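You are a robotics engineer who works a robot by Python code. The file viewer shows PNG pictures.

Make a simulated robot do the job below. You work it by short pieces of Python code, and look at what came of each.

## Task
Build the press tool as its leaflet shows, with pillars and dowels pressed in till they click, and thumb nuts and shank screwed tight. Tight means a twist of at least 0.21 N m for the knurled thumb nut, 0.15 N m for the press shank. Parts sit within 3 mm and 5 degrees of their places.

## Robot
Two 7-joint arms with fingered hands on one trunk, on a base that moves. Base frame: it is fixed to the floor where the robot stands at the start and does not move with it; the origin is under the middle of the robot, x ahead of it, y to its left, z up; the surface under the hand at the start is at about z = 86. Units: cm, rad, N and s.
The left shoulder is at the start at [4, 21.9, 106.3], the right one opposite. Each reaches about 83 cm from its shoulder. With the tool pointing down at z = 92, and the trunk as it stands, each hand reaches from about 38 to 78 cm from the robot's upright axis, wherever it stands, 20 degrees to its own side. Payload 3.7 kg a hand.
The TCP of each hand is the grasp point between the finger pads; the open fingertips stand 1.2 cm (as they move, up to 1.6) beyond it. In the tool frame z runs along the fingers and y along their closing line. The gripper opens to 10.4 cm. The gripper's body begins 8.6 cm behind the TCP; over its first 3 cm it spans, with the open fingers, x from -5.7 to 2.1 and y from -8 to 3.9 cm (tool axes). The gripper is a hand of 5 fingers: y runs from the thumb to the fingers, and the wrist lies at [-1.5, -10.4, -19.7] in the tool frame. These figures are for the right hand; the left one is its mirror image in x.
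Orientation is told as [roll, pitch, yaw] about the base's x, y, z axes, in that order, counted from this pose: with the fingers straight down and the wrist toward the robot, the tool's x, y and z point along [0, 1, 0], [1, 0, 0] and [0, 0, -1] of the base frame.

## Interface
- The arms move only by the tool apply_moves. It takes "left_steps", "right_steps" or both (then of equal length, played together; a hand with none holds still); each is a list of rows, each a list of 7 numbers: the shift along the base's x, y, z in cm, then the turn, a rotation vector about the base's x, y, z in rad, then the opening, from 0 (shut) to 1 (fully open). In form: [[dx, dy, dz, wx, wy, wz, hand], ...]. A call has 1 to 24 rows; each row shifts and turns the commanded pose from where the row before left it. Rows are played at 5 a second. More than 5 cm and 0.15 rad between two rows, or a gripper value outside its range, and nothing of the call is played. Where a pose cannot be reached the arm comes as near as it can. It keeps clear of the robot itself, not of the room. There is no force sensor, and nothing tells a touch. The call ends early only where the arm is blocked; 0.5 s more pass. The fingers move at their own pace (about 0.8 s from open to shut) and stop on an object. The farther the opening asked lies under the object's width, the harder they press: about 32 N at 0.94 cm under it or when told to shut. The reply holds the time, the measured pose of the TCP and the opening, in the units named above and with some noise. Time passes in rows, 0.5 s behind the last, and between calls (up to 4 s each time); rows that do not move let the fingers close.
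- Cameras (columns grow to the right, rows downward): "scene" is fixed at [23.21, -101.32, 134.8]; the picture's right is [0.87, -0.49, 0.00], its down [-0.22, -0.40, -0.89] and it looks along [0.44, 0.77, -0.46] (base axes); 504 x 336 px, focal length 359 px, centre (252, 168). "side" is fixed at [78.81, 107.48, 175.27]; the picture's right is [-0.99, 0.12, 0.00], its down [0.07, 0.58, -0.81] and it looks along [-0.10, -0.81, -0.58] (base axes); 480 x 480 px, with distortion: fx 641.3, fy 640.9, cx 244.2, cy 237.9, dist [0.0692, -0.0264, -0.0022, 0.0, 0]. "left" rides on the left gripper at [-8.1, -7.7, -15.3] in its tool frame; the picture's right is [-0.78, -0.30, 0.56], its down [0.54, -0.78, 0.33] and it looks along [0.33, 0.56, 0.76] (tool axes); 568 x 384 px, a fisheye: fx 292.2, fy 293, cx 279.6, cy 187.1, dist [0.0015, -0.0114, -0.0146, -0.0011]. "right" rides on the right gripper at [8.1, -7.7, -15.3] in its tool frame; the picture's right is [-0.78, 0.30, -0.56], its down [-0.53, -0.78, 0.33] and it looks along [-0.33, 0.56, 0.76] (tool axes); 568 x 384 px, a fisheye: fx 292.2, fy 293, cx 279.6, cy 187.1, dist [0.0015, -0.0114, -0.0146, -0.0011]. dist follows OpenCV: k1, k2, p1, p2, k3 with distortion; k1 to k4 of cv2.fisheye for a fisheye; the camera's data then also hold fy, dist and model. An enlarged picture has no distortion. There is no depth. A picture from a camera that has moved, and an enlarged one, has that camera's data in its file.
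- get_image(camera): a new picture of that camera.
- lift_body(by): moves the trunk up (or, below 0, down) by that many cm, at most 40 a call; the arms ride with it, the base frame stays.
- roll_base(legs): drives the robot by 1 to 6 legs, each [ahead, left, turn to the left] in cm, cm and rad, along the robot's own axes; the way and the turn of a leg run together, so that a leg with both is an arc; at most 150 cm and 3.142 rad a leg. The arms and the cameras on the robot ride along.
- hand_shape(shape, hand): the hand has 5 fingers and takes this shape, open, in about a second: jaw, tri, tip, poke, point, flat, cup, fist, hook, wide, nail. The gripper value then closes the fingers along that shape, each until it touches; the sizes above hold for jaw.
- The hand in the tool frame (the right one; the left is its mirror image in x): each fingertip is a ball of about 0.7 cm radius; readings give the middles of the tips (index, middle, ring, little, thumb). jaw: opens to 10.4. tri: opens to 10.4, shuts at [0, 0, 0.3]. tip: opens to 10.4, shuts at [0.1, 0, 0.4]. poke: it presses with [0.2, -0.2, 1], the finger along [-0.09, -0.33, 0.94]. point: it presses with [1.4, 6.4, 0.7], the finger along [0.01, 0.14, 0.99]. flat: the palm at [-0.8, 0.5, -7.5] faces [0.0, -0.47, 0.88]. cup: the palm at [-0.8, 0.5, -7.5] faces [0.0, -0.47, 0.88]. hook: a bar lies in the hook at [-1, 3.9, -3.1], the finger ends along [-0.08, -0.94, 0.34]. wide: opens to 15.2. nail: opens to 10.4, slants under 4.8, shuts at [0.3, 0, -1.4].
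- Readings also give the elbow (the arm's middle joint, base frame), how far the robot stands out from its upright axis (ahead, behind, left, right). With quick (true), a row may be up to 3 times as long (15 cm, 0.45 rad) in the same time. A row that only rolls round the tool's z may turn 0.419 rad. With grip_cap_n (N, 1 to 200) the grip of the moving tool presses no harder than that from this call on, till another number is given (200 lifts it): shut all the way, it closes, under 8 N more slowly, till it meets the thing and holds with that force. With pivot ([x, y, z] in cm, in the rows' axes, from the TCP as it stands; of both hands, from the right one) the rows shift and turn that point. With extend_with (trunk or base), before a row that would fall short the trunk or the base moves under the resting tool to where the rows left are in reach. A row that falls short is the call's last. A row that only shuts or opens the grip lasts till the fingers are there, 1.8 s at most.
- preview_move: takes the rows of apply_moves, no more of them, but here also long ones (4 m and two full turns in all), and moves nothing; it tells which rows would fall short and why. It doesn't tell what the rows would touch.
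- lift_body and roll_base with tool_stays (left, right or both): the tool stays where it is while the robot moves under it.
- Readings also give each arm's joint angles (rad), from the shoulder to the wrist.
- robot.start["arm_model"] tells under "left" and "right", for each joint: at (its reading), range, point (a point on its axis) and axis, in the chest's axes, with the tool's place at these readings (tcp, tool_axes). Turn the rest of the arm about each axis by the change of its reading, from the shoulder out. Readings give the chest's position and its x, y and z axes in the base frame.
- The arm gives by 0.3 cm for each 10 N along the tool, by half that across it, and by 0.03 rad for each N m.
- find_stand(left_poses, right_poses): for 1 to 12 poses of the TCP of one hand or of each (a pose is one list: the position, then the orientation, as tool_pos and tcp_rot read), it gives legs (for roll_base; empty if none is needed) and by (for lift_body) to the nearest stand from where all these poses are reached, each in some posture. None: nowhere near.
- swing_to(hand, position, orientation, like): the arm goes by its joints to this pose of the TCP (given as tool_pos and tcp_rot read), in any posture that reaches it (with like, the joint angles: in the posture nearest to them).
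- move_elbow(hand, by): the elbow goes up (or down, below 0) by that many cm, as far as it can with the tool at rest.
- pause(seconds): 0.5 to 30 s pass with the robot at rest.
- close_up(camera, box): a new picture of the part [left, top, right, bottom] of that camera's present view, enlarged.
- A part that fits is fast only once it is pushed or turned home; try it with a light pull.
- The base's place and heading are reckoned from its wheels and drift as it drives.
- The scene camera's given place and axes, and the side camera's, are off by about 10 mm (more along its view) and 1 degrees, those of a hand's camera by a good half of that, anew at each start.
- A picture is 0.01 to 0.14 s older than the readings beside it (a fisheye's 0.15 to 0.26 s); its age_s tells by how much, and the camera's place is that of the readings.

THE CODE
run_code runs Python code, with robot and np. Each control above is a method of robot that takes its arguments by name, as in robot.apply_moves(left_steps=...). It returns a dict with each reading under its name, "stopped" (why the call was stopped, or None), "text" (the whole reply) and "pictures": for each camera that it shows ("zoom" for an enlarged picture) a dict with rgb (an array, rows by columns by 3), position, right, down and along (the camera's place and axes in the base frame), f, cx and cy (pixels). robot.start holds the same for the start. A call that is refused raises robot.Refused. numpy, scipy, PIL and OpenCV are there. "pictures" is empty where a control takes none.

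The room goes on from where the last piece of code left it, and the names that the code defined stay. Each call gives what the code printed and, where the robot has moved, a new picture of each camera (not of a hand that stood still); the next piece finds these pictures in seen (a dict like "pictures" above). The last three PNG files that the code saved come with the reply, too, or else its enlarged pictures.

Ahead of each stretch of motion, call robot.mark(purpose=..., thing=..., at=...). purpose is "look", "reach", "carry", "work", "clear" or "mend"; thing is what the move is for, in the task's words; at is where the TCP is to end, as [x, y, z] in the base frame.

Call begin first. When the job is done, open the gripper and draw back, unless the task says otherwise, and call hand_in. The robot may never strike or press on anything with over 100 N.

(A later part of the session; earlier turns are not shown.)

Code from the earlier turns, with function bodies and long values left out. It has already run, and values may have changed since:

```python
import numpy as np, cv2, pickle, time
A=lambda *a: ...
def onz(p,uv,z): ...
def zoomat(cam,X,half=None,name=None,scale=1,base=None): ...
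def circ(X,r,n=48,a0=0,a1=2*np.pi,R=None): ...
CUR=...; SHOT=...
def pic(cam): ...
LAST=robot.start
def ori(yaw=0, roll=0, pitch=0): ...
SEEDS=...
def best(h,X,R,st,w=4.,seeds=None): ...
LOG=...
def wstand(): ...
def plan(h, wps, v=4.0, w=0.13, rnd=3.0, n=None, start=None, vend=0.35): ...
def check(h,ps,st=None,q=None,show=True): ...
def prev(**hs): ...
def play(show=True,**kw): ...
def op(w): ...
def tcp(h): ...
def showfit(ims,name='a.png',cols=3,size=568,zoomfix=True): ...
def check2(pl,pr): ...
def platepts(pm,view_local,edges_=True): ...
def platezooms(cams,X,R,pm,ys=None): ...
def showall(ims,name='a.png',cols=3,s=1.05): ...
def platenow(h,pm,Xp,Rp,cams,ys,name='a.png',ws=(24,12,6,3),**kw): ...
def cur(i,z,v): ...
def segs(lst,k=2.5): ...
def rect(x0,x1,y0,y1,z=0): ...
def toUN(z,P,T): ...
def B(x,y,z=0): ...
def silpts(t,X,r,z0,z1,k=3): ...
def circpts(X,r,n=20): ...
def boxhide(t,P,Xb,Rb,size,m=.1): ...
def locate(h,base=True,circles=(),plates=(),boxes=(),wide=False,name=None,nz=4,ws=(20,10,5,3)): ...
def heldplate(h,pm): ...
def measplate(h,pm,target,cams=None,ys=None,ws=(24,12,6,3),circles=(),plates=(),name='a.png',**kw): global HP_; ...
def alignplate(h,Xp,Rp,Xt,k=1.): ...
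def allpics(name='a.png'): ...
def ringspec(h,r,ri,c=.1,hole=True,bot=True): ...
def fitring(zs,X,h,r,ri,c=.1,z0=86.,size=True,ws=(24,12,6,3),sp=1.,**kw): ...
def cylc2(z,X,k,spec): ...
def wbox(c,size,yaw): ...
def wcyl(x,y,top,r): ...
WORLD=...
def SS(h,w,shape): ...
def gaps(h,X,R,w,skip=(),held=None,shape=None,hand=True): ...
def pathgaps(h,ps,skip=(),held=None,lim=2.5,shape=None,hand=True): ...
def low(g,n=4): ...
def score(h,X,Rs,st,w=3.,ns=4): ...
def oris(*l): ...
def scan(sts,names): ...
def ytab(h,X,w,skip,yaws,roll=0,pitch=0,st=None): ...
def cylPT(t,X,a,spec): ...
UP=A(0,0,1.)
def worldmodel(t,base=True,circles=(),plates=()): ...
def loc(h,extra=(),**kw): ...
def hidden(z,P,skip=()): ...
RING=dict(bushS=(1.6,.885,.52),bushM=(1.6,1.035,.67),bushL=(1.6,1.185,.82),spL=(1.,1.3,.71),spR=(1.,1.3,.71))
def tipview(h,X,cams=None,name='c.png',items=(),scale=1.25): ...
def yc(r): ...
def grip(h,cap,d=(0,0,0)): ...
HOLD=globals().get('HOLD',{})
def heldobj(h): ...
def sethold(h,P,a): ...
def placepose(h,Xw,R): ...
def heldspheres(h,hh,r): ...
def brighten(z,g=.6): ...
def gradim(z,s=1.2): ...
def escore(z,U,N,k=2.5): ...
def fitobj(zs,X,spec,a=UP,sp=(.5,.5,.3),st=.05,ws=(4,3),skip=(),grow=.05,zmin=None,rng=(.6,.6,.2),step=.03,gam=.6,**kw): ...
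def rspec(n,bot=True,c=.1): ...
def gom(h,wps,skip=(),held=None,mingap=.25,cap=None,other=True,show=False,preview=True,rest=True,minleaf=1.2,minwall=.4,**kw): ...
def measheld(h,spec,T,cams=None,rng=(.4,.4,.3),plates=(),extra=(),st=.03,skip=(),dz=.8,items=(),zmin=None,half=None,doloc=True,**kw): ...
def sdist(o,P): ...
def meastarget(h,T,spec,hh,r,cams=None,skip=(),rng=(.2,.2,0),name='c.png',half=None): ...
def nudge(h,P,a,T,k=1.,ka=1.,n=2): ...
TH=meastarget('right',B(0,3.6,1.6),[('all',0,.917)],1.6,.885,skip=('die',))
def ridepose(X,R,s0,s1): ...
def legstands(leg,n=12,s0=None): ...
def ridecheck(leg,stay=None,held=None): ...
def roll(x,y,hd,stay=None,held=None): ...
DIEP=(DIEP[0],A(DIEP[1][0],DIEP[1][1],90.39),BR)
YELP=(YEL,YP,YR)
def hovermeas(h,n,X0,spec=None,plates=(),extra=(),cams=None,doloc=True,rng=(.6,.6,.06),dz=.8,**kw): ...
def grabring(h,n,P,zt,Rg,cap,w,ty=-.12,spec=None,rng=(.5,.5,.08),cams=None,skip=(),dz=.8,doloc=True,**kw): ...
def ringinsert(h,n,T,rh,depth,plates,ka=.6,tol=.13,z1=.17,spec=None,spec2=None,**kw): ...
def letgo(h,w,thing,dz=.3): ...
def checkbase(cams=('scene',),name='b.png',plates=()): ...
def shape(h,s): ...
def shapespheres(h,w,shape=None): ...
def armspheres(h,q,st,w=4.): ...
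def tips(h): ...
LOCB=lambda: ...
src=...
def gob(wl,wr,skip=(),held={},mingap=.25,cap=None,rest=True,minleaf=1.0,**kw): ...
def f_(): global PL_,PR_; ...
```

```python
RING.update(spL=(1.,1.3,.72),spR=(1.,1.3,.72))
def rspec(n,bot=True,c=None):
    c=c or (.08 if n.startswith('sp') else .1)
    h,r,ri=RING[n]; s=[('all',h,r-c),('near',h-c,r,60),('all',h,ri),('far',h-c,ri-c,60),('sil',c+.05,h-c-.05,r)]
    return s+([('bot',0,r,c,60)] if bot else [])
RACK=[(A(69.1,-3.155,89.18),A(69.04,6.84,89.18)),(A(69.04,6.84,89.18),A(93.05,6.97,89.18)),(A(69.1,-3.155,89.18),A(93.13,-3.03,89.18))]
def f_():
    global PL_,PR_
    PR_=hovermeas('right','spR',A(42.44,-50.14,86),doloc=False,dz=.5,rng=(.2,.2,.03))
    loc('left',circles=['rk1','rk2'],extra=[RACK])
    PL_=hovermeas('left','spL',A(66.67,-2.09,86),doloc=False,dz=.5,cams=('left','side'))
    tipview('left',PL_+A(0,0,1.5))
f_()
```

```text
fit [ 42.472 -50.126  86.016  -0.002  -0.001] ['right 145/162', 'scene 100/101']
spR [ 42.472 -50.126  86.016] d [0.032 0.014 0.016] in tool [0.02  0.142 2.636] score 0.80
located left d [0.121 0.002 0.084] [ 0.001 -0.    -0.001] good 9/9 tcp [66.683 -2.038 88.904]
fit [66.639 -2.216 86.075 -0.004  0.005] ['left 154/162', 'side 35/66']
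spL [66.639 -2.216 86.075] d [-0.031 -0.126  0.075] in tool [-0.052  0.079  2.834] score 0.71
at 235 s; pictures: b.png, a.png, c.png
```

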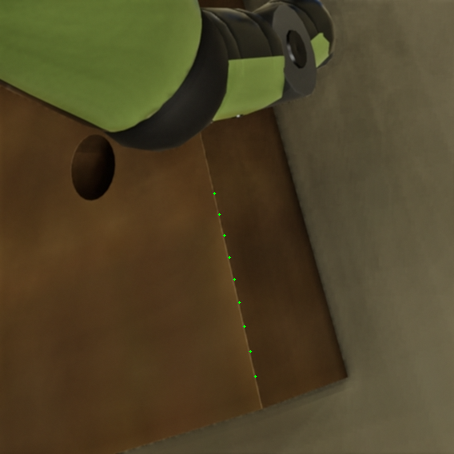

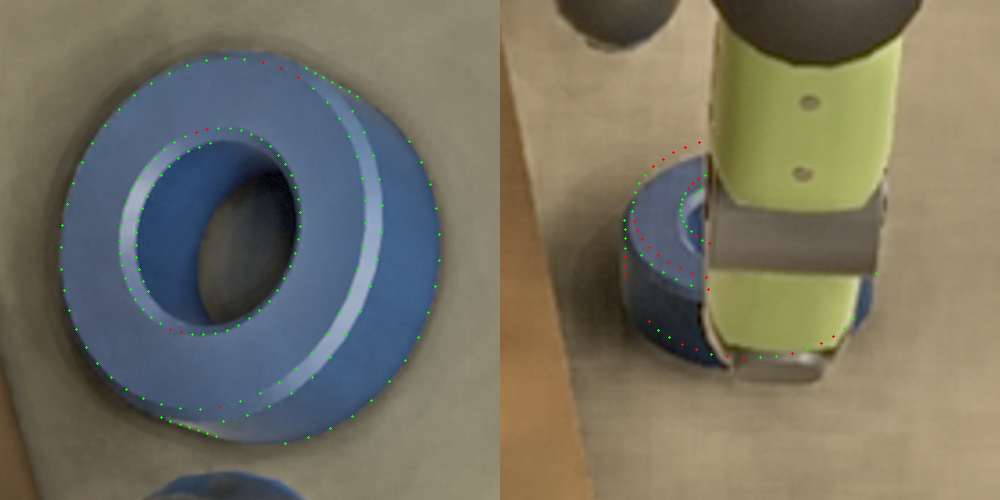

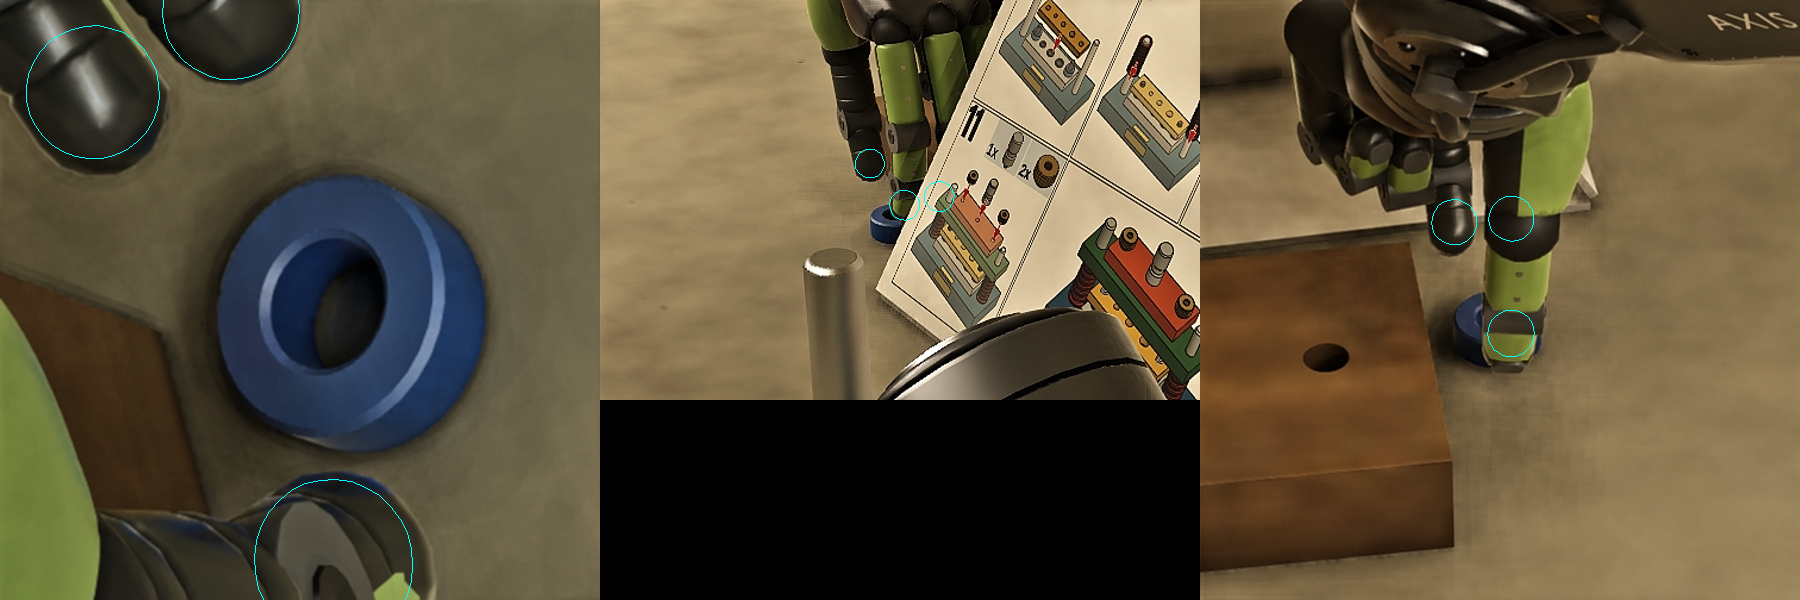

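```python
def f_():
    P={}; sh={h:SHOT[CUR[h]].copy() for h in('left','right')}; X0=dict(left=PL_,right=PR_)
    for h,yw in(('left',-88),('right',88)):
        Rg=ori(yw,0,-2); Xg=X0[h]+A(0,0,1.09-.36)-Rg@A(0,-.12,.36); ps=plan(h,[(Xg,Rg,op(3.4),1.)],rnd=0,n=3); P[h]=ps+[ps[-1],(ps[-1][0],ps[-1][1],0.)]
    play(**P,grip_cap_n=7,hold=1,show=False); al=[]
    for h,n in(('left','spL'),('right','spR')):
        SHOT[CUR[h]]=sh[h]; print(h,LAST[h+'_grip_width'],LAST[h+'_fingertips'],tcp(h)[0])
        P2,a,ims=fitobj([zoomat(h,X0[h]+A(0,0,.6))],X0[h],rspec(n),sp=(.3,.3,.1),st=.04,skip=(n,),rng=(.5,.5,.1)); al+=ims; print('moved',P2-X0[h],'tilt',a[:2],'score %.2f'%fitobj.score); sethold(h,P2,a)
    showfit(al)
f_()
```

```text
left 1.73 [[-0.75, 1.14, 0.41], [0.77, 0.9, 0.38], [2.49, -0.65, -6.21], [3.53, -0.7, -6.69], [0.01, -2.28, 0.24]] [66.804 -1.958 87.32 ]
fit [67.027 -1.829 86.257 -0.032 -0.019] ['left 53/135']
moved [0.387 0.387 0.181] tilt [-0.032 -0.019] score 0.29
held {'p': array([ 0.225, -0.154,  1.059]), 'a': array([-0.03 ,  0.048, -0.998])}
right 1.78 [[0.71, 1.54, 0.34], [-0.85, 1.29, 0.39], [-2.54, -0.68, -6.2], [-3.55, -0.75, -6.82], [-0.02, -1.95, 0.24]] [ 42.449 -49.939  87.078]
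fit [ 42.35  -50.149  85.964  -0.001   0.002] ['right 116/137']
moved [-0.122 -0.022 -0.052] tilt [-0.001  0.002] score 0.74
held {'p': array([ 0.098, -0.253,  1.105]), 'a': array([-0.004,  0.038, -0.999])}
at 238 s; pictures: scene, right, left, side, a.png
```

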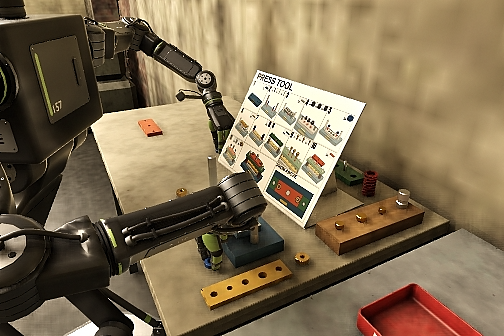

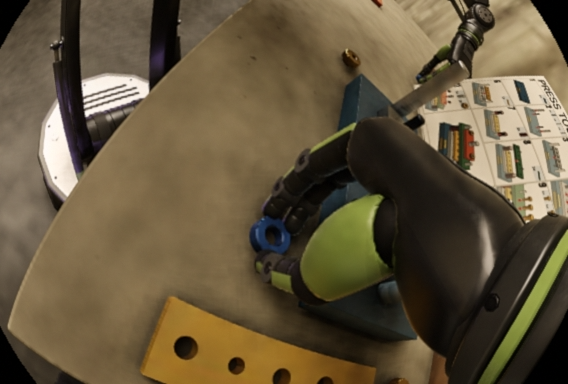

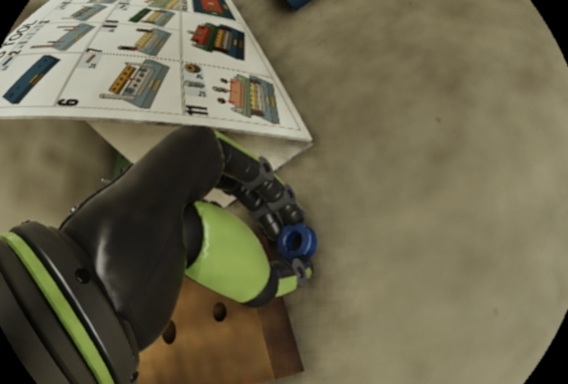

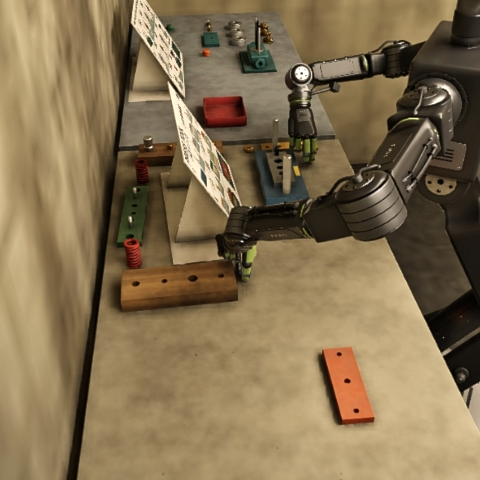

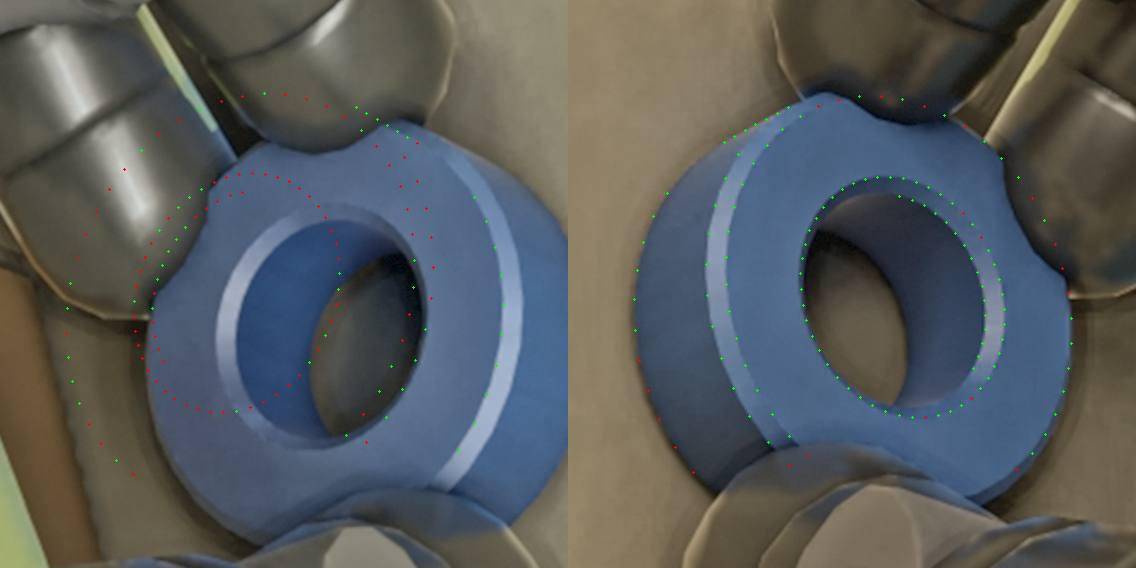

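```python
def f_():
    X,R=tcp('left'); P0=X+R@A(0,-.6,1.15)
    P2,a,ims=fitobj([zoomat('left',P0+A(0,0,.6))],P0,rspec('spL'),sp=(.3,.3,.2),st=.06,skip=('spL',),rng=(.6,.6,.3)); print(P2,'tilt',a[:2],'score %.2f'%fitobj.score); sethold('left',P2,a); showfit(ims)
    tipview('left',P0)
f_()
```

```text
fit [66.592 -1.46  86.137 -0.008  0.014] ['left 117/126']
[66.592 -1.46  86.137] tilt [-0.008  0.014] score 0.81
held {'p': array([-0.197, -0.541,  1.166]), 'a': array([-0.005,  0.017, -1.   ])}
at 238 s; pictures: a.png, c.png
```

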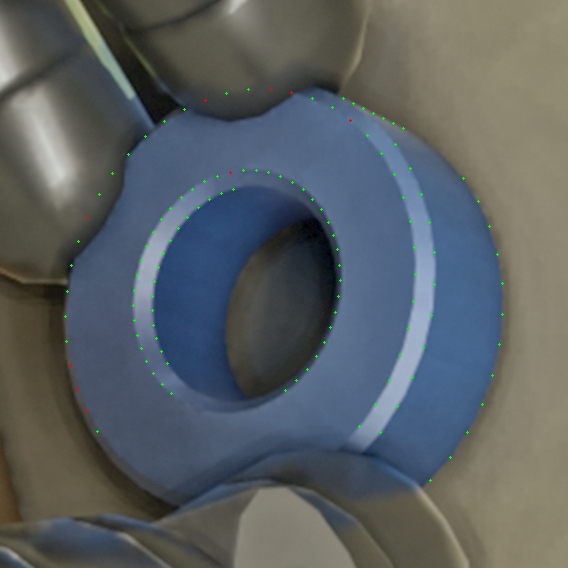

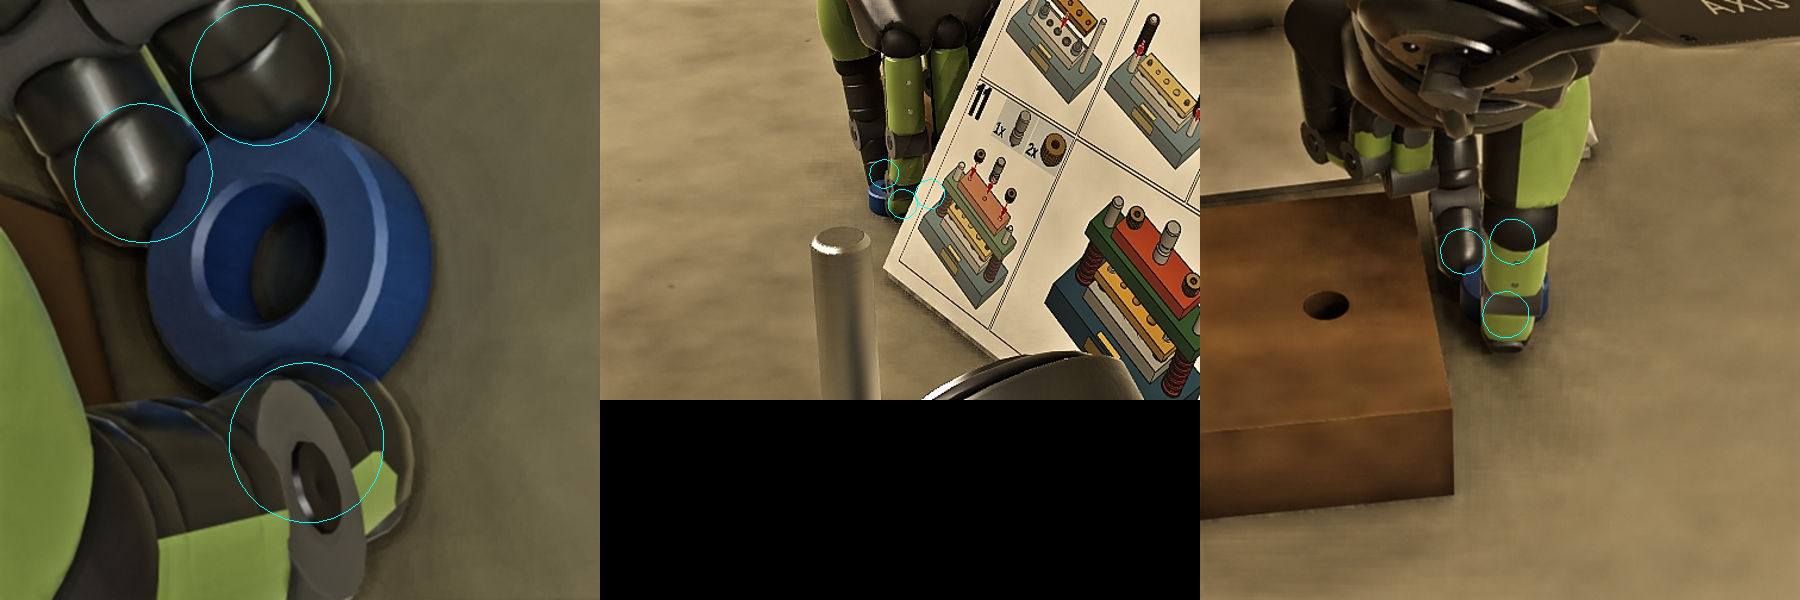

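```python
DOW=[('all',0,.45),('near',-.15,.6,60),('sil',-.25,-2.0,.6)]
def f_():
    global TH
    WORLD.pop('spL',None); WORLD.pop('spR',None); X,R=tcp('right'); Xl,Rl=tcp('left'); T=B(0,6.6,4.); Xp,Rp=placepose('right',T+A(0,0,.7),ori(-10))
    robot.mark(purpose='carry',thing='blue spacer',at=list(map(float,Xp-A(0,0,3.1))))
    gob([(Xl+A(-.5,.3,7),None,None),(A(57,-4,100),ori(-50),None)],[(X+A(-.3,0,6),None,None),(A(45,-43,98.5),ori(45),None),(Xp+A(0,0,4),Rp,None),(Xp,None,None,2)],held={h:heldspheres(h,1,1.3) for h in('left','right')},rnd=3.5,skip=('bench',))
    measheld('right',rspec('spR'),T,plates=[DIEP],items=[('loop',circ(T,.45),(255,255,0))],name=None,dz=.3)
    TH=meastarget('right',T,DOW,1.0,1.3,skip=('DL',))
f_()
```

```text
left 19 rows {'leaf': (2.47, 0), 'wall': (26.38, 0), 'chest': (14.48, 15), 'armz': (101.71, 0), '-err': (-2.18, 19), 'jm': (0.0, 15)} q [ 0.99   1.922 -1.236  2.513  1.327 -0.691  0.415] elb [ 42.496  31.211 127.887]
gaps left {'rack': (0.56, 0), 'leaf': (2.47, 0)}
right 19 rows {'leaf': (12.63, 19), 'wall': (42.76, 19), 'chest': (9.22, 19), 'armz': (100.75, 19), '-err': (-0.0, 19), 'jm': (0.3, 13)} q [ 0.999  0.371 -1.321  2.126  0.481 -1.589  1.13 ] elb [ 25.414 -57.412 106.555]
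gaps right {'DL': (0.79, 19), 'die': (1.22, 0), 'PL': (1.62, 18), 'base': (1.91, 0)}
arm-arm (18.0, 17)
preview: ['left hand would fall short: row 15, 16, 17 (row 15: joint 4 at its end (1 is at the shoulder); short by 0.4 cm and 0.017 rad; the last pose is in reach with the trunk moved by -15.0 cm; with extend_with the robot looks for a place from which the rows are in reach)']
Traceback (most recent call last):
  File "code155", line 9, in <module>
    f_()
    ~~^^
  File "code155", line 6, in f_
    gob([(Xl+A(-.5,.3,7),None,None),(A(57,-4,100),ori(-50),None)],[(X+A(-.3,0,6),None,None),(A(45,-43,98.5),ori(45),None),(Xp+A(0,0,4),Rp,None),(Xp,None,None,2)],held={h:heldspheres(h,1,1.3) for h in('left','right')},rnd=3.5,skip=('bench',))
    ~~~^^^^^^^^^^^^^^^^^^^^^^^^^^^^^^^^^^^^^^^^^^^^^^^^^^^^^^^^^^^^^^^^^^^^^^^^^^^^^^^^^^^^^^^^^^^^^^^^^^^^^^^^^^^^^^^^^^^^^^^^^^^^^^^^^^^^^^^^^^^^^^^^^^^^^^^^^^^^^^^^^^^^^^^^^^^^^^^^^^^^^^^^^^^^^^^^^^^^^^^^^^^^^^^^^^^^^^^^^^^^^^^^^^^^^^^^^^
AssertionError
at 238 s; pictures: scene, side
```

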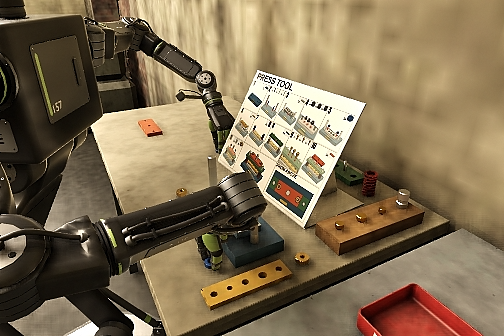

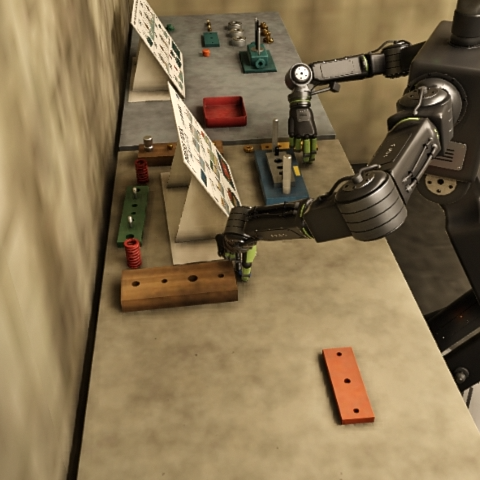

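```python
def f_():
    global TH
    X,R=tcp('right'); Xl,Rl=tcp('left'); T=B(0,6.6,4.); Xp,Rp=placepose('right',T+A(0,0,.7),ori(-10))
    gob([(Xl+A(-.5,.3,7),None,None),(A(62,-7,100),ori(-85),None)],[(X+A(-.3,0,6),None,None),(A(45,-43,98.5),ori(45),None),(Xp+A(0,0,4),Rp,None),(Xp,None,None,2)],held={h:heldspheres(h,1,1.3) for h in('left','right')},rnd=3.5,skip=('bench',))
    measheld('right',rspec('spR'),T,plates=[DIEP],items=[('loop',circ(T,.45),(255,255,0))],name=None,dz=.3)
    TH=meastarget('right',T,DOW,1.0,1.3,skip=('DL',))
f_()
```

```text
left 19 rows {'leaf': (1.57, 11), 'wall': (26.38, 0), 'chest': (18.75, 12), 'armz': (101.71, 0), '-err': (-0.02, 4), 'jm': (0.28, 19)} q [ 1.498  1.671 -1.604  2.234  1.782 -0.887 -0.461] elb [ 48.337  29.063 122.356]
gaps left {'rack': (0.56, 0), 'leaf': (1.51, 11.3)}
right 19 rows {'leaf': (12.63, 19), 'wall': (42.76, 19), 'chest': (9.22, 19), 'armz': (100.75, 19), '-err': (-0.0, 19), 'jm': (0.3, 13)} q [ 0.999  0.371 -1.321  2.126  0.481 -1.589  1.13 ] elb [ 25.414 -57.412 106.555]
gaps right {'DL': (0.79, 19), 'die': (1.22, 0), 'PL': (1.62, 18), 'base': (1.91, 0)}
arm-arm (18.1, 19)
preview: ['every row is in reach']
left at [61.704 -6.938 99.538] want [ 62.  -7. 100.] q [1.511, 1.689, -1.62, 2.241, 1.794, -0.881, -0.482]
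right at [ 52.293 -34.113  94.512] want [ 52.181 -34.154  94.59 ] q [1.021, 0.368, -1.326, 2.128, 0.503, -1.588, 1.143]
located right d [0.135 0.08  0.024] [ 0.    -0.002  0.   ] good 200/217 tcp [ 52.429 -34.033  94.537]
fit [ 52.543 -33.58   93.699  -0.014  -0.003] ['right 43/92', 'scene 50/79']
held {'p': array([0.464, 0.003, 0.84 ]), 'a': array([-0.002,  0.024, -1.   ])}
off [0.553 0.447 0.924] tilt [-0.014 -0.003] score 0.26
fit [ 52.017 -34.021  92.777  -0.001  -0.002] ['right 21/38', 'scene 94/100']
target d [0.028 0.006 0.002] off [0.525 0.441 0.922]
at 243 s; pictures: scene, right, left, side, a.png, c.png
```

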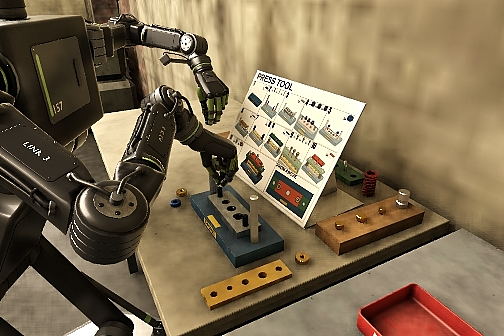

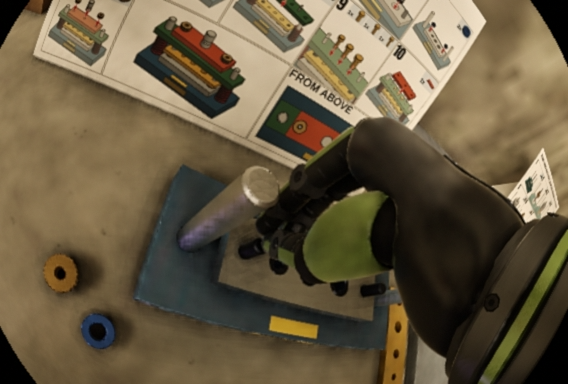

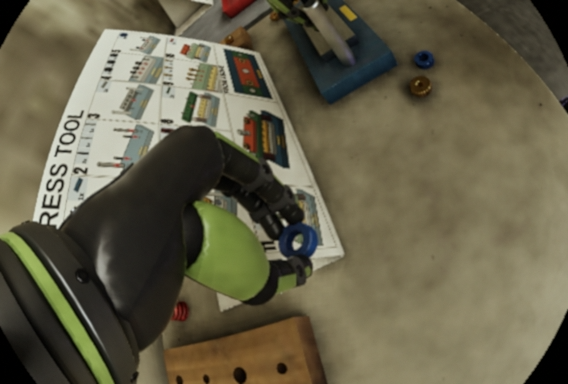

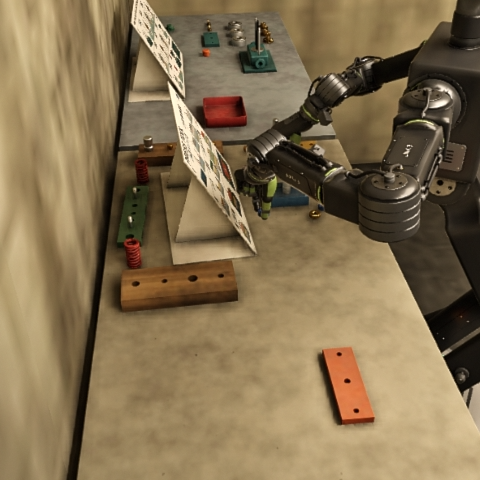

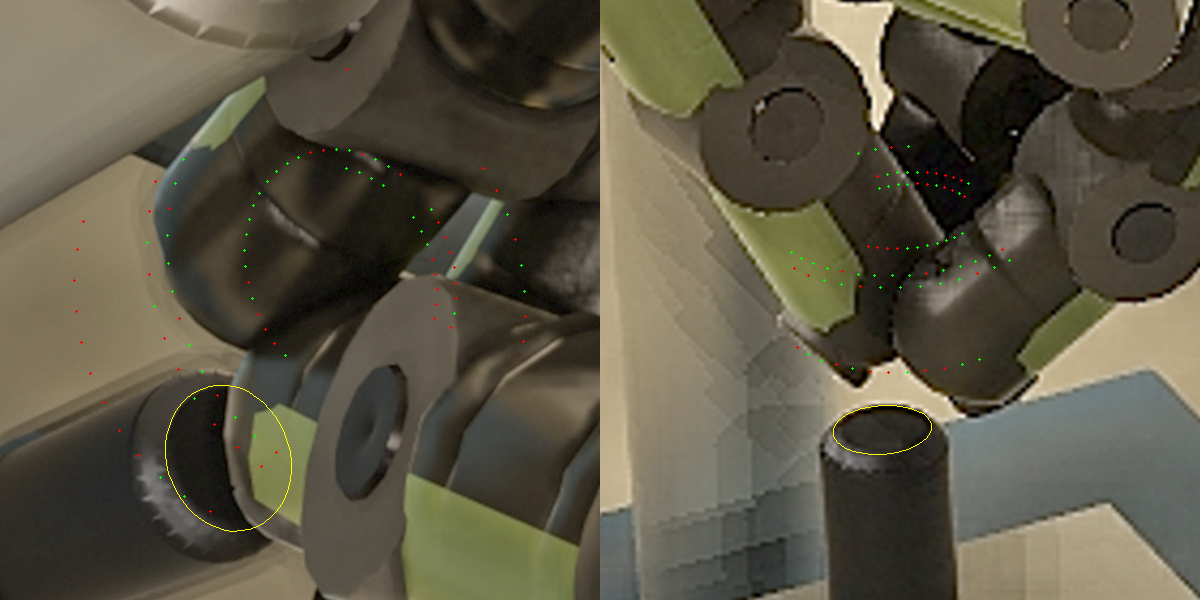

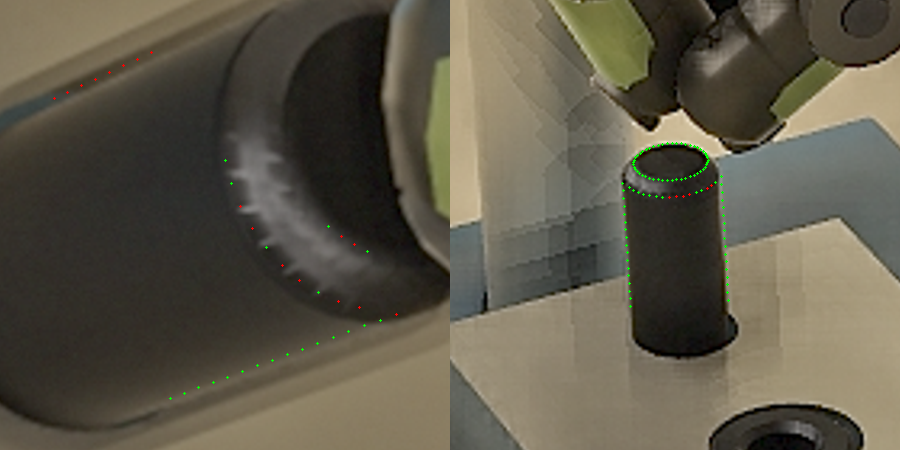

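```python
def f_():
    global PR_
    print([ (l['t'],l['right_grip_width'],l['right_fingertips']) for l in LOG[-2:]]); print(LAST['left_grip_width'],LAST['left_fingertips'])
    b=pic('scene'); P0=onz(b,(175.5,201.5),87.)-A(0,0,1); print(P0)
    PR_,a,i1=fitobj([zoomat(c,P0+A(0,0,.6)) for c in('right','scene')],P0,rspec('spR'),sp=(.3,.3,.05),st=.004,rng=(.9,.9,.05)); print(PR_,fitobj.score)
    Pn,a,i2=fitobj([zoomat(c,(46.35,-21.8,87)) for c in('right','scene')],A(46.35,-21.8,86),[('all',1.4,.5),('far',1.3,.4,60),('far',1.4,1.28,70),('sil',.6,1.2,1.38)],st=.002,skip=('nutL',),rng=(.6,.6,.05)); print('nut',Pn)
    P0,a0=heldobj('left'); P2,a,i3=fitobj([zoomat(c,P0+A(0,0,.6)) for c in('left','scene')],P0,rspec('spL'),a=a0,sp=(.3,.3,.2),st=.1,rng=(.5,.5,.3)); print('tilt',a[:2],'score %.2f'%fitobj.score); sethold('left',P2,a)
    showfit(i1+i2+i3,size=500)
f_()
```

```text
[(242.6, 0.0, [[0.92, 0.35, 0.35], [-0.93, 0.27, 0.42], [-2.44, -0.56, -6.45], [-3.65, -0.72, -6.99], [-0.05, -0.43, 0.16]]), (243.1, 0.0, [[0.92, 0.35, 0.35], [-0.93, 0.27, 0.42], [-2.51, -0.34, -6.67], [-3.73, -0.62, -7.15], [-0.05, -0.43, 0.16]])]
1.33 [[-0.83, 1.26, 0.45], [0.92, 0.99, 0.52], [2.52, -0.48, -6.35], [3.7, -0.69, -6.97], [0.01, -2.19, 0.39]]
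[ 43.453 -25.49   86.   ]
fit [ 43.434 -25.526  85.99    0.      0.001] ['right 146/162', 'scene 151/162']
[ 43.434 -25.526  85.99 ] 0.8104819888648694
fit [ 46.382 -21.768  85.99   -0.001   0.   ] ['right 60/97', 'scene 88/97']
nut [ 46.382 -21.768  85.99 ]
fit [61.412 -6.452 98.281 -0.001 -0.048] ['left 110/132', 'scene 30/47']
tilt [-0.001 -0.048] score 0.61
held {'p': array([-0.249, -0.517,  1.253]), 'a': array([-0.006,  0.055, -0.998])}
at 243 s; pictures: a.png
```

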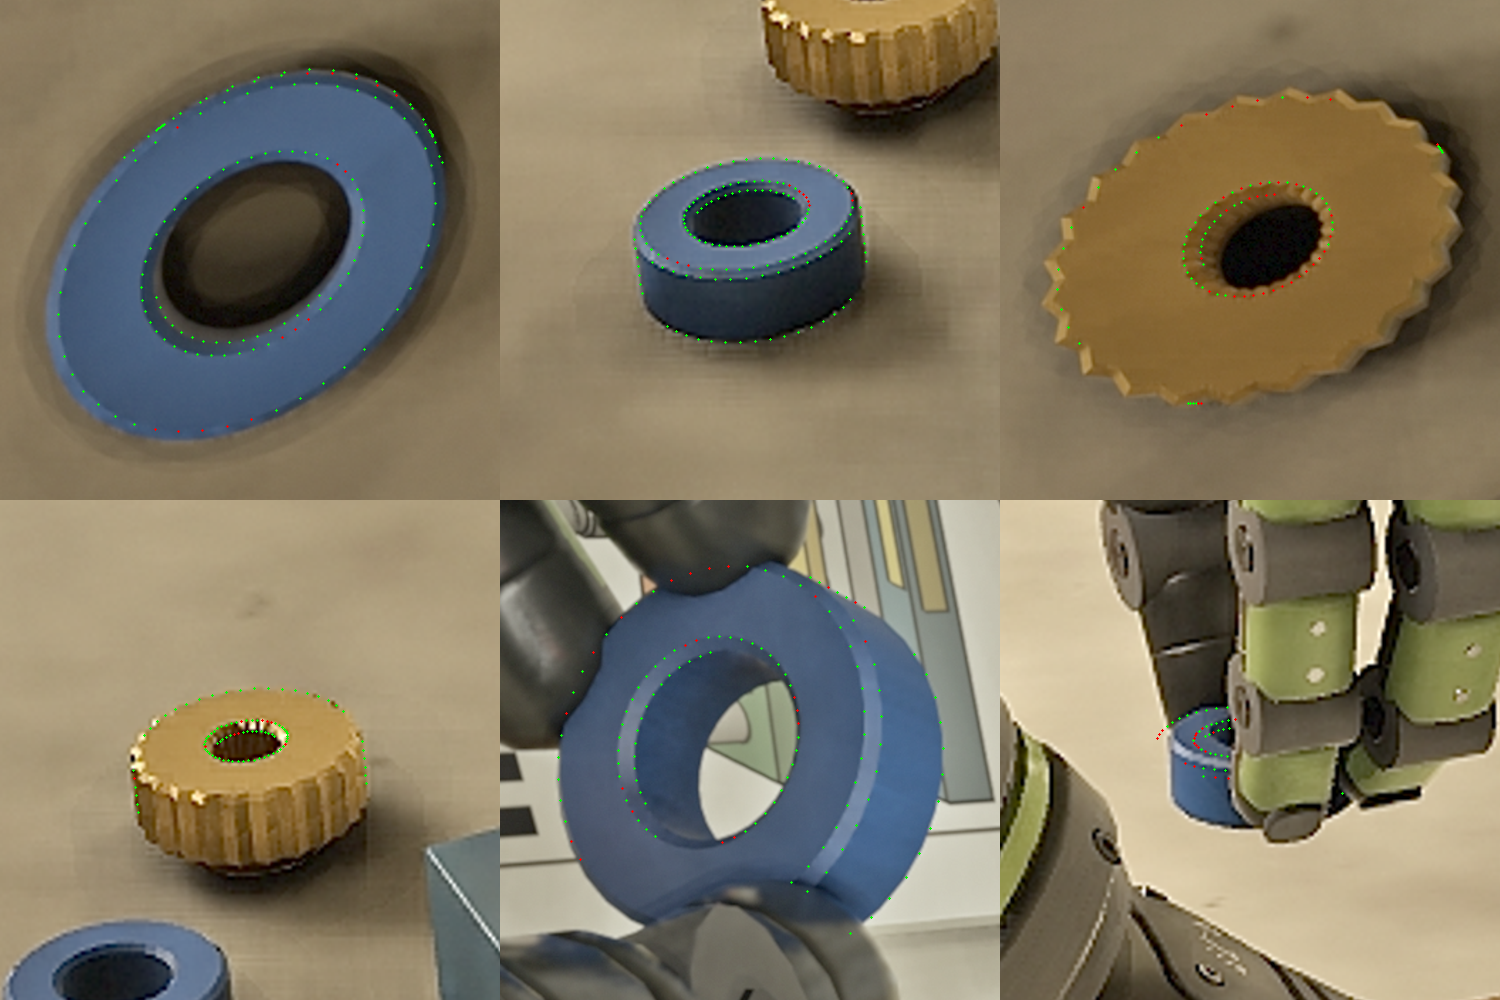

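```python
def ytab(h,X,w,skip,yaws,roll=0,pitch=0,st=None,shape='tri'):
    st=wstand() if st is None else st
    for y in yaws:
        R=ori(y,roll,pitch); Xt=A(X)-R@A(0,0,.37); g=gaps(h,Xt,R,w,skip=skip+('bench',),shape=shape); b=best(h,Xt,R,st,w,seeds=SEEDS[:4]); print('  ',y,low(g,3),'arm %.1f'%b[0])
ytab('right',(43.43,-25.53,86.72),3.6,(),range(-60,121,15),shape='tip')
print(low(gaps('right',A(46,-29,97),ori(0),10.3,shape='tip')))
```

```text
-60 {'base': 0.35, 'nutL': 2.35, 'die': 4.4} arm 1.4
   -45 {'base': -0.17, 'nutL': 2.98, 'PL': 4.25} arm 1.0
   -30 {'base': -0.09, 'nutL': 2.86, 'PL': 4.29} arm 0.6
   -15 {'base': 0.71, 'nutL': 2.13, 'die': 4.31} arm 2.4
   0 {'nutL': 1.36, 'base': 1.37, 'die': 3.37} arm 2.5
   15 {'nutL': 0.64, 'base': 1.63, 'PL': 3.03} arm 2.5
   30 {'nutL': 0.04, 'base': 1.81, 'PL': 2.45} arm 2.9
   45 {'nutL': -0.27, 'base': 1.84, 'PL': 2.67} arm 3.4
   60 {'nutL': -0.12, 'base': 2.13, 'PL': 3.29} arm 4.3
   75 {'nutL': 0.41, 'base': 2.38, 'PL': 3.1} arm 5.2
   90 {'nutL': 1.11, 'base': 2.21, 'PL': 2.31} arm 6.3
   105 {'base': 1.31, 'PL': 1.34, 'nutL': 1.77} arm 7.2
   120 {'PL': 0.04, 'base': 0.47, 'nutL': 2.42} arm 6.4
{'PL': -0.48, 'DL': 5.21, 'die': 6.45, 'base': 7.14}
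at 243 s; pictures: none, as the robot has not moved
```

```python
def leftcheck(n='spL',h='left'):
    P0,a0=heldobj(h); P2,a,ims=fitobj([zoomat(h,P0+A(0,0,.6))],P0,rspec(n),a=a0,sp=(.3,.3,.2),st=.1,rng=(.5,.5,.3),verbose=False); print(h,'tilt',a[:2],'score %.2f'%fitobj.score,LAST[h+'_fingertips'][:2],LAST[h+'_fingertips'][4]); sethold(h,P2,a); return ims
def f_():
    global PR_
    X,R=tcp('right'); Rg=ori(0,0,-2); robot.mark(purpose='mend',thing='fallen blue spacer',at=[43.43,-25.53,87.1])
    ps=plan('right',[(X+A(-2,-.3,1.5),None,op(2)),(A(44,-31,96),Rg,op(6)),(A(43.43,-25.53,93),None,op(8))],rnd=4); check('right',ps); g=pathgaps('right',ps); assert min(v[0] for v in g.values())>.3 and prev(right=ps)
    play(right=ps,left=[[0,0,0,0,0,0,0.]],grip_cap_n=4,show=False,rest=False)
    shape('right','tip')
    gom('right',[(A(43.43,-25.53,90.5),Rg,op(3.8),1.2),(A(43.43,-25.53,88.7),None,None,1.2)],rnd=1)
    PR_=hovermeas('right','spR',PR_,plates=[DIEP],dz=.5,extra=[(A(46.38,-21.77,86),[('all',1.4,.5)])])
    showfit(leftcheck(),'c.png',size=400)
f_()
```

```text
right 6 rows {'leaf': (12.39, 0), 'wall': (42.52, 0), 'chest': (3.61, 6), 'armz': (97.74, 6), '-err': (-0.0, 6), 'jm': (0.1, 4)} q [ 0.919  0.28  -1.511  2.373  0.34  -1.737  1.233] elb [ 26.19  -54.349 103.538]
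gaps right {'PL': (0.39, 2.7), 'DL': (0.74, 0)}
preview: ['every row is in reach']
tip 9.05 [[-0.03, 5.79, 0.22], [-0.9, -0.47, -4.12], [-2.48, -0.67, -5.66], [-3.62, -0.78, -6.2], [-0.04, -5.97, 0.18]]
right 4 rows {'leaf': (14.95, 0), 'wall': (47.91, 0), 'chest': (3.64, 3), 'armz': (96.25, 4), '-err': (-0.0, 4), 'jm': (0.14, 0)} q [ 0.855  0.317 -1.596  2.3    0.225 -1.621  1.234] elb [ 24.156 -54.58  102.05 ]
gaps right {'base': (1.43, 3.7), 'bench': (1.61, 4), 'nutL': (1.82, 4)}
preview: ['every row is in reach']
at [ 43.378 -25.318  88.56 ] want [ 43.43 -25.53  88.7 ] q [0.86, 0.302, -1.602, 2.299, 0.23, -1.632, 1.241] w 3.85
located right d [0.167 0.152 0.035] [ 0.001  0.    -0.   ] good 47/50 tcp [ 43.546 -25.166  88.595]
fit [ 43.456 -25.521  85.997   0.      0.001] ['right 134/150', 'scene 150/162']
spR [ 43.456 -25.521  85.997] d [0.021 0.004 0.007] in tool [-0.355 -0.17   2.594] score 0.80
left tilt [ 0.003 -0.027] score 0.73 [[-0.95, 1.24, 0.35], [0.92, 0.99, 0.52]] [0.01, -2.19, 0.39]
held {'p': array([-0.24 , -0.527,  1.277]), 'a': array([-0.   ,  0.034, -0.999])}
at 249 s; pictures: scene, right, side, b.png, a.png, c.png
```

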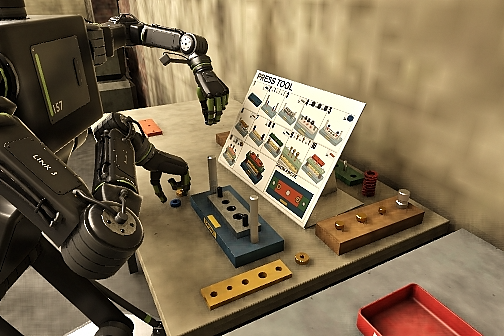

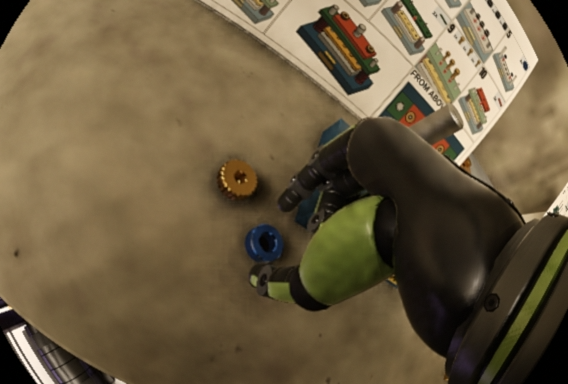

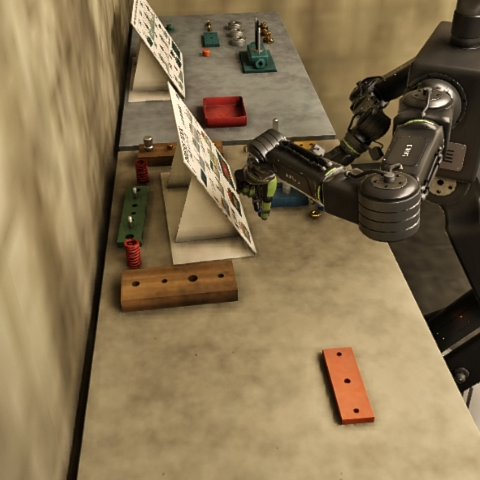

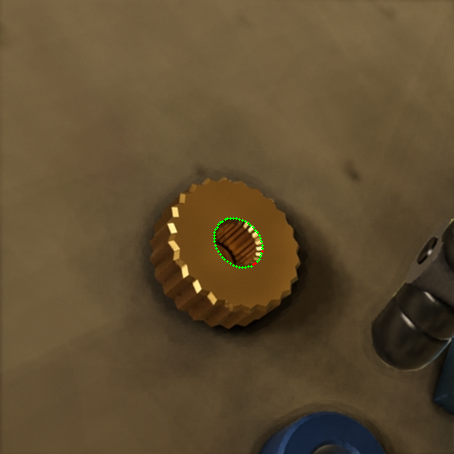

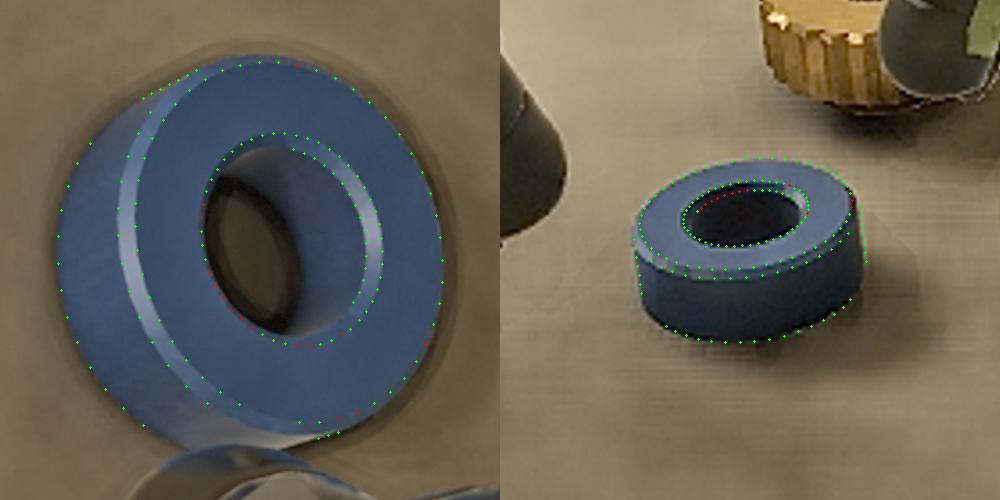

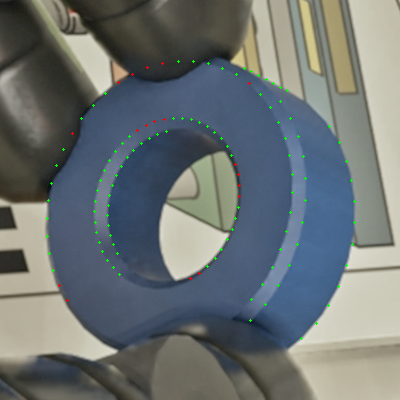

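```python
def relfix(h,n,P,spec=None,zfix=False,dz=.5,rng=(.5,.5,.25),skip=()):
    # puts the hand's pose right from a thing whose place P is known
    P2,a,ims=fitobj([zoomat(h,P+A(0,0,dz))],P,spec or rspec(n),sp=(.3,.3,.15),st=.004,skip=(n,)+tuple(skip),rng=rng); SHOT.setdefault(CUR[h],np.zeros(6)); SHOT[CUR[h]][3:]+=P-P2; X,R=tcp(h); print('tcp',X,'in tool',(P-X)@R,'score %.2f'%fitobj.score); return ims
def f_():
    Rg=ori(0,0,-2); Xg=PR_+A(0,0,1.1-.36)-Rg@A(0.02,-.08,.36)
    gom('right',[(Xg,Rg,op(3.4),1.)],rnd=0)
    showfit(relfix('right','spR',PR_),size=450); print(tips('right')-PR_); tipview('right',PR_+A(0,0,.6),('right','scene'))
f_()
```

```text
right 2 rows {'leaf': (16.26, 2), 'wall': (50.71, 0), 'chest': (3.66, 0), 'armz': (95.92, 2), '-err': (-0.02, 1), 'jm': (0.22, 0)} q [ 0.841  0.328 -1.628  2.267  0.191 -1.575  1.243] elb [ 23.63  -54.648 101.716]
gaps right {'bench': (0.02, 2), 'nutL': (1.37, 1.3), 'base': (1.45, 2)}
at [ 43.237 -25.536  87.195] want [ 43.523 -25.541  87.1  ] q [0.838, 0.325, -1.627, 2.278, 0.183, -1.597, 1.244] w 3.51
fit [ 43.241 -25.478  86.034   0.001   0.001] ['right 144/162']
tcp [ 43.452 -25.581  87.158] in tool [ 0.064 -0.036  1.16 ] score 0.77
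[[ 2.439 -0.01   0.825]
 [-2.532 -0.061  0.764]]
at 250 s; pictures: scene, right, side, a.png, c.png
```

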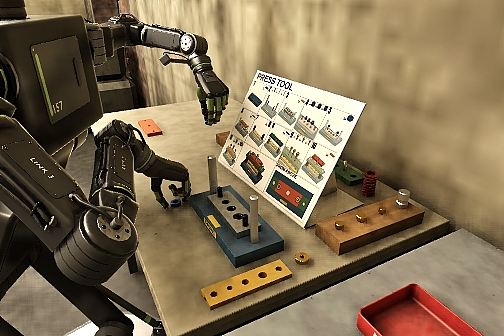

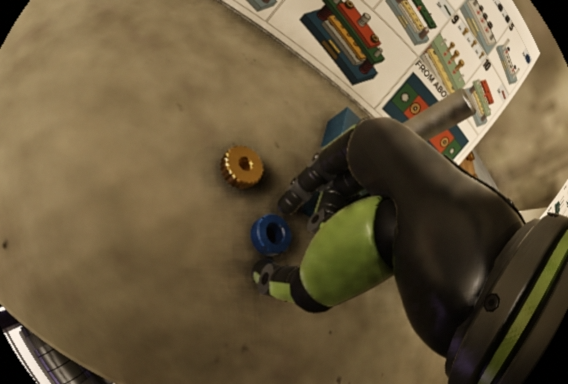

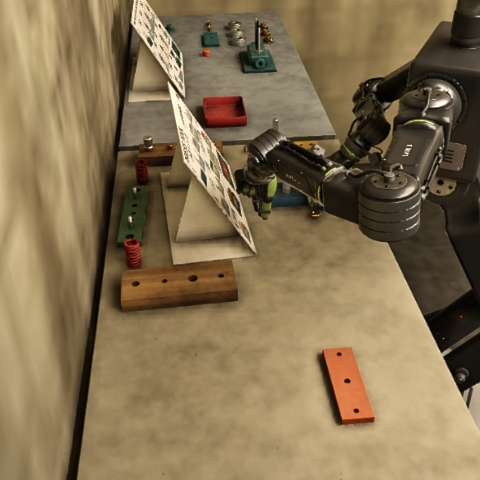

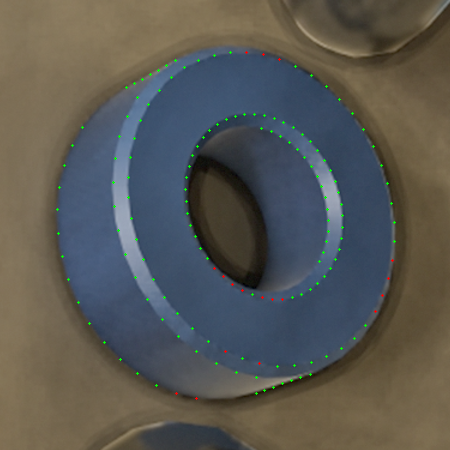

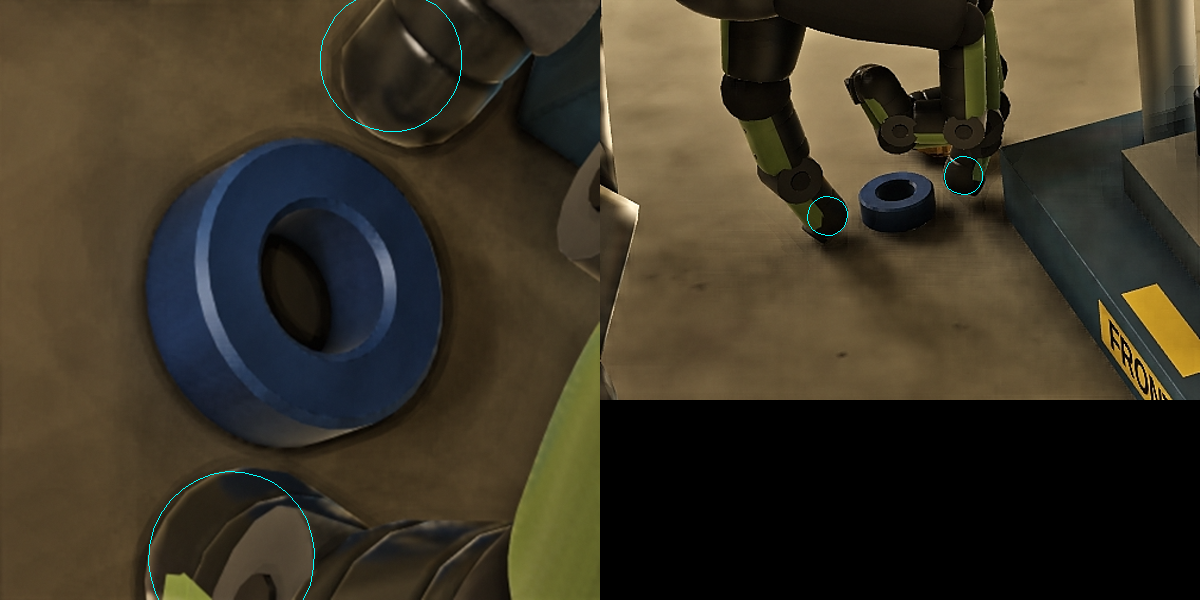

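```python
def f_():
    sh=SHOT[CUR['right']].copy()
    play(right=[[0,0,-.17,0,0,0,op(3.4)],[0,0,0,0,0,0,op(3.4)],[0,0,0,0,0,0,0.]],grip_cap_n=5,hold=1,show=False); SHOT[CUR['right']]=sh
    X,R=tcp('right'); HOLD['right']=dict(p=(PR_-X)@R,a=UP@R); ims=leftcheck('spR','right')+leftcheck(); showfit(ims,size=500); print(LAST['right_grip_width'])
f_()
```

```text
right tilt [0.006 0.004] score 0.77 [[0.03, 1.62, 0.42], [-0.83, -0.37, -5.47]] [0.0, -1.75, 0.27]
held {'p': array([ 0.062, -0.209,  1.13 ]), 'a': array([ 0.001,  0.039, -0.999])}
left tilt [ 0.002 -0.05 ] score 0.73 [[-0.89, 1.24, 0.45], [0.94, 1.03, 0.44]] [0.03, -2.31, 0.31]
held {'p': array([-0.231, -0.572,  1.232]), 'a': array([-0.003,  0.058, -0.998])}
1.99
at 252 s; pictures: scene, right, side, a.png
```

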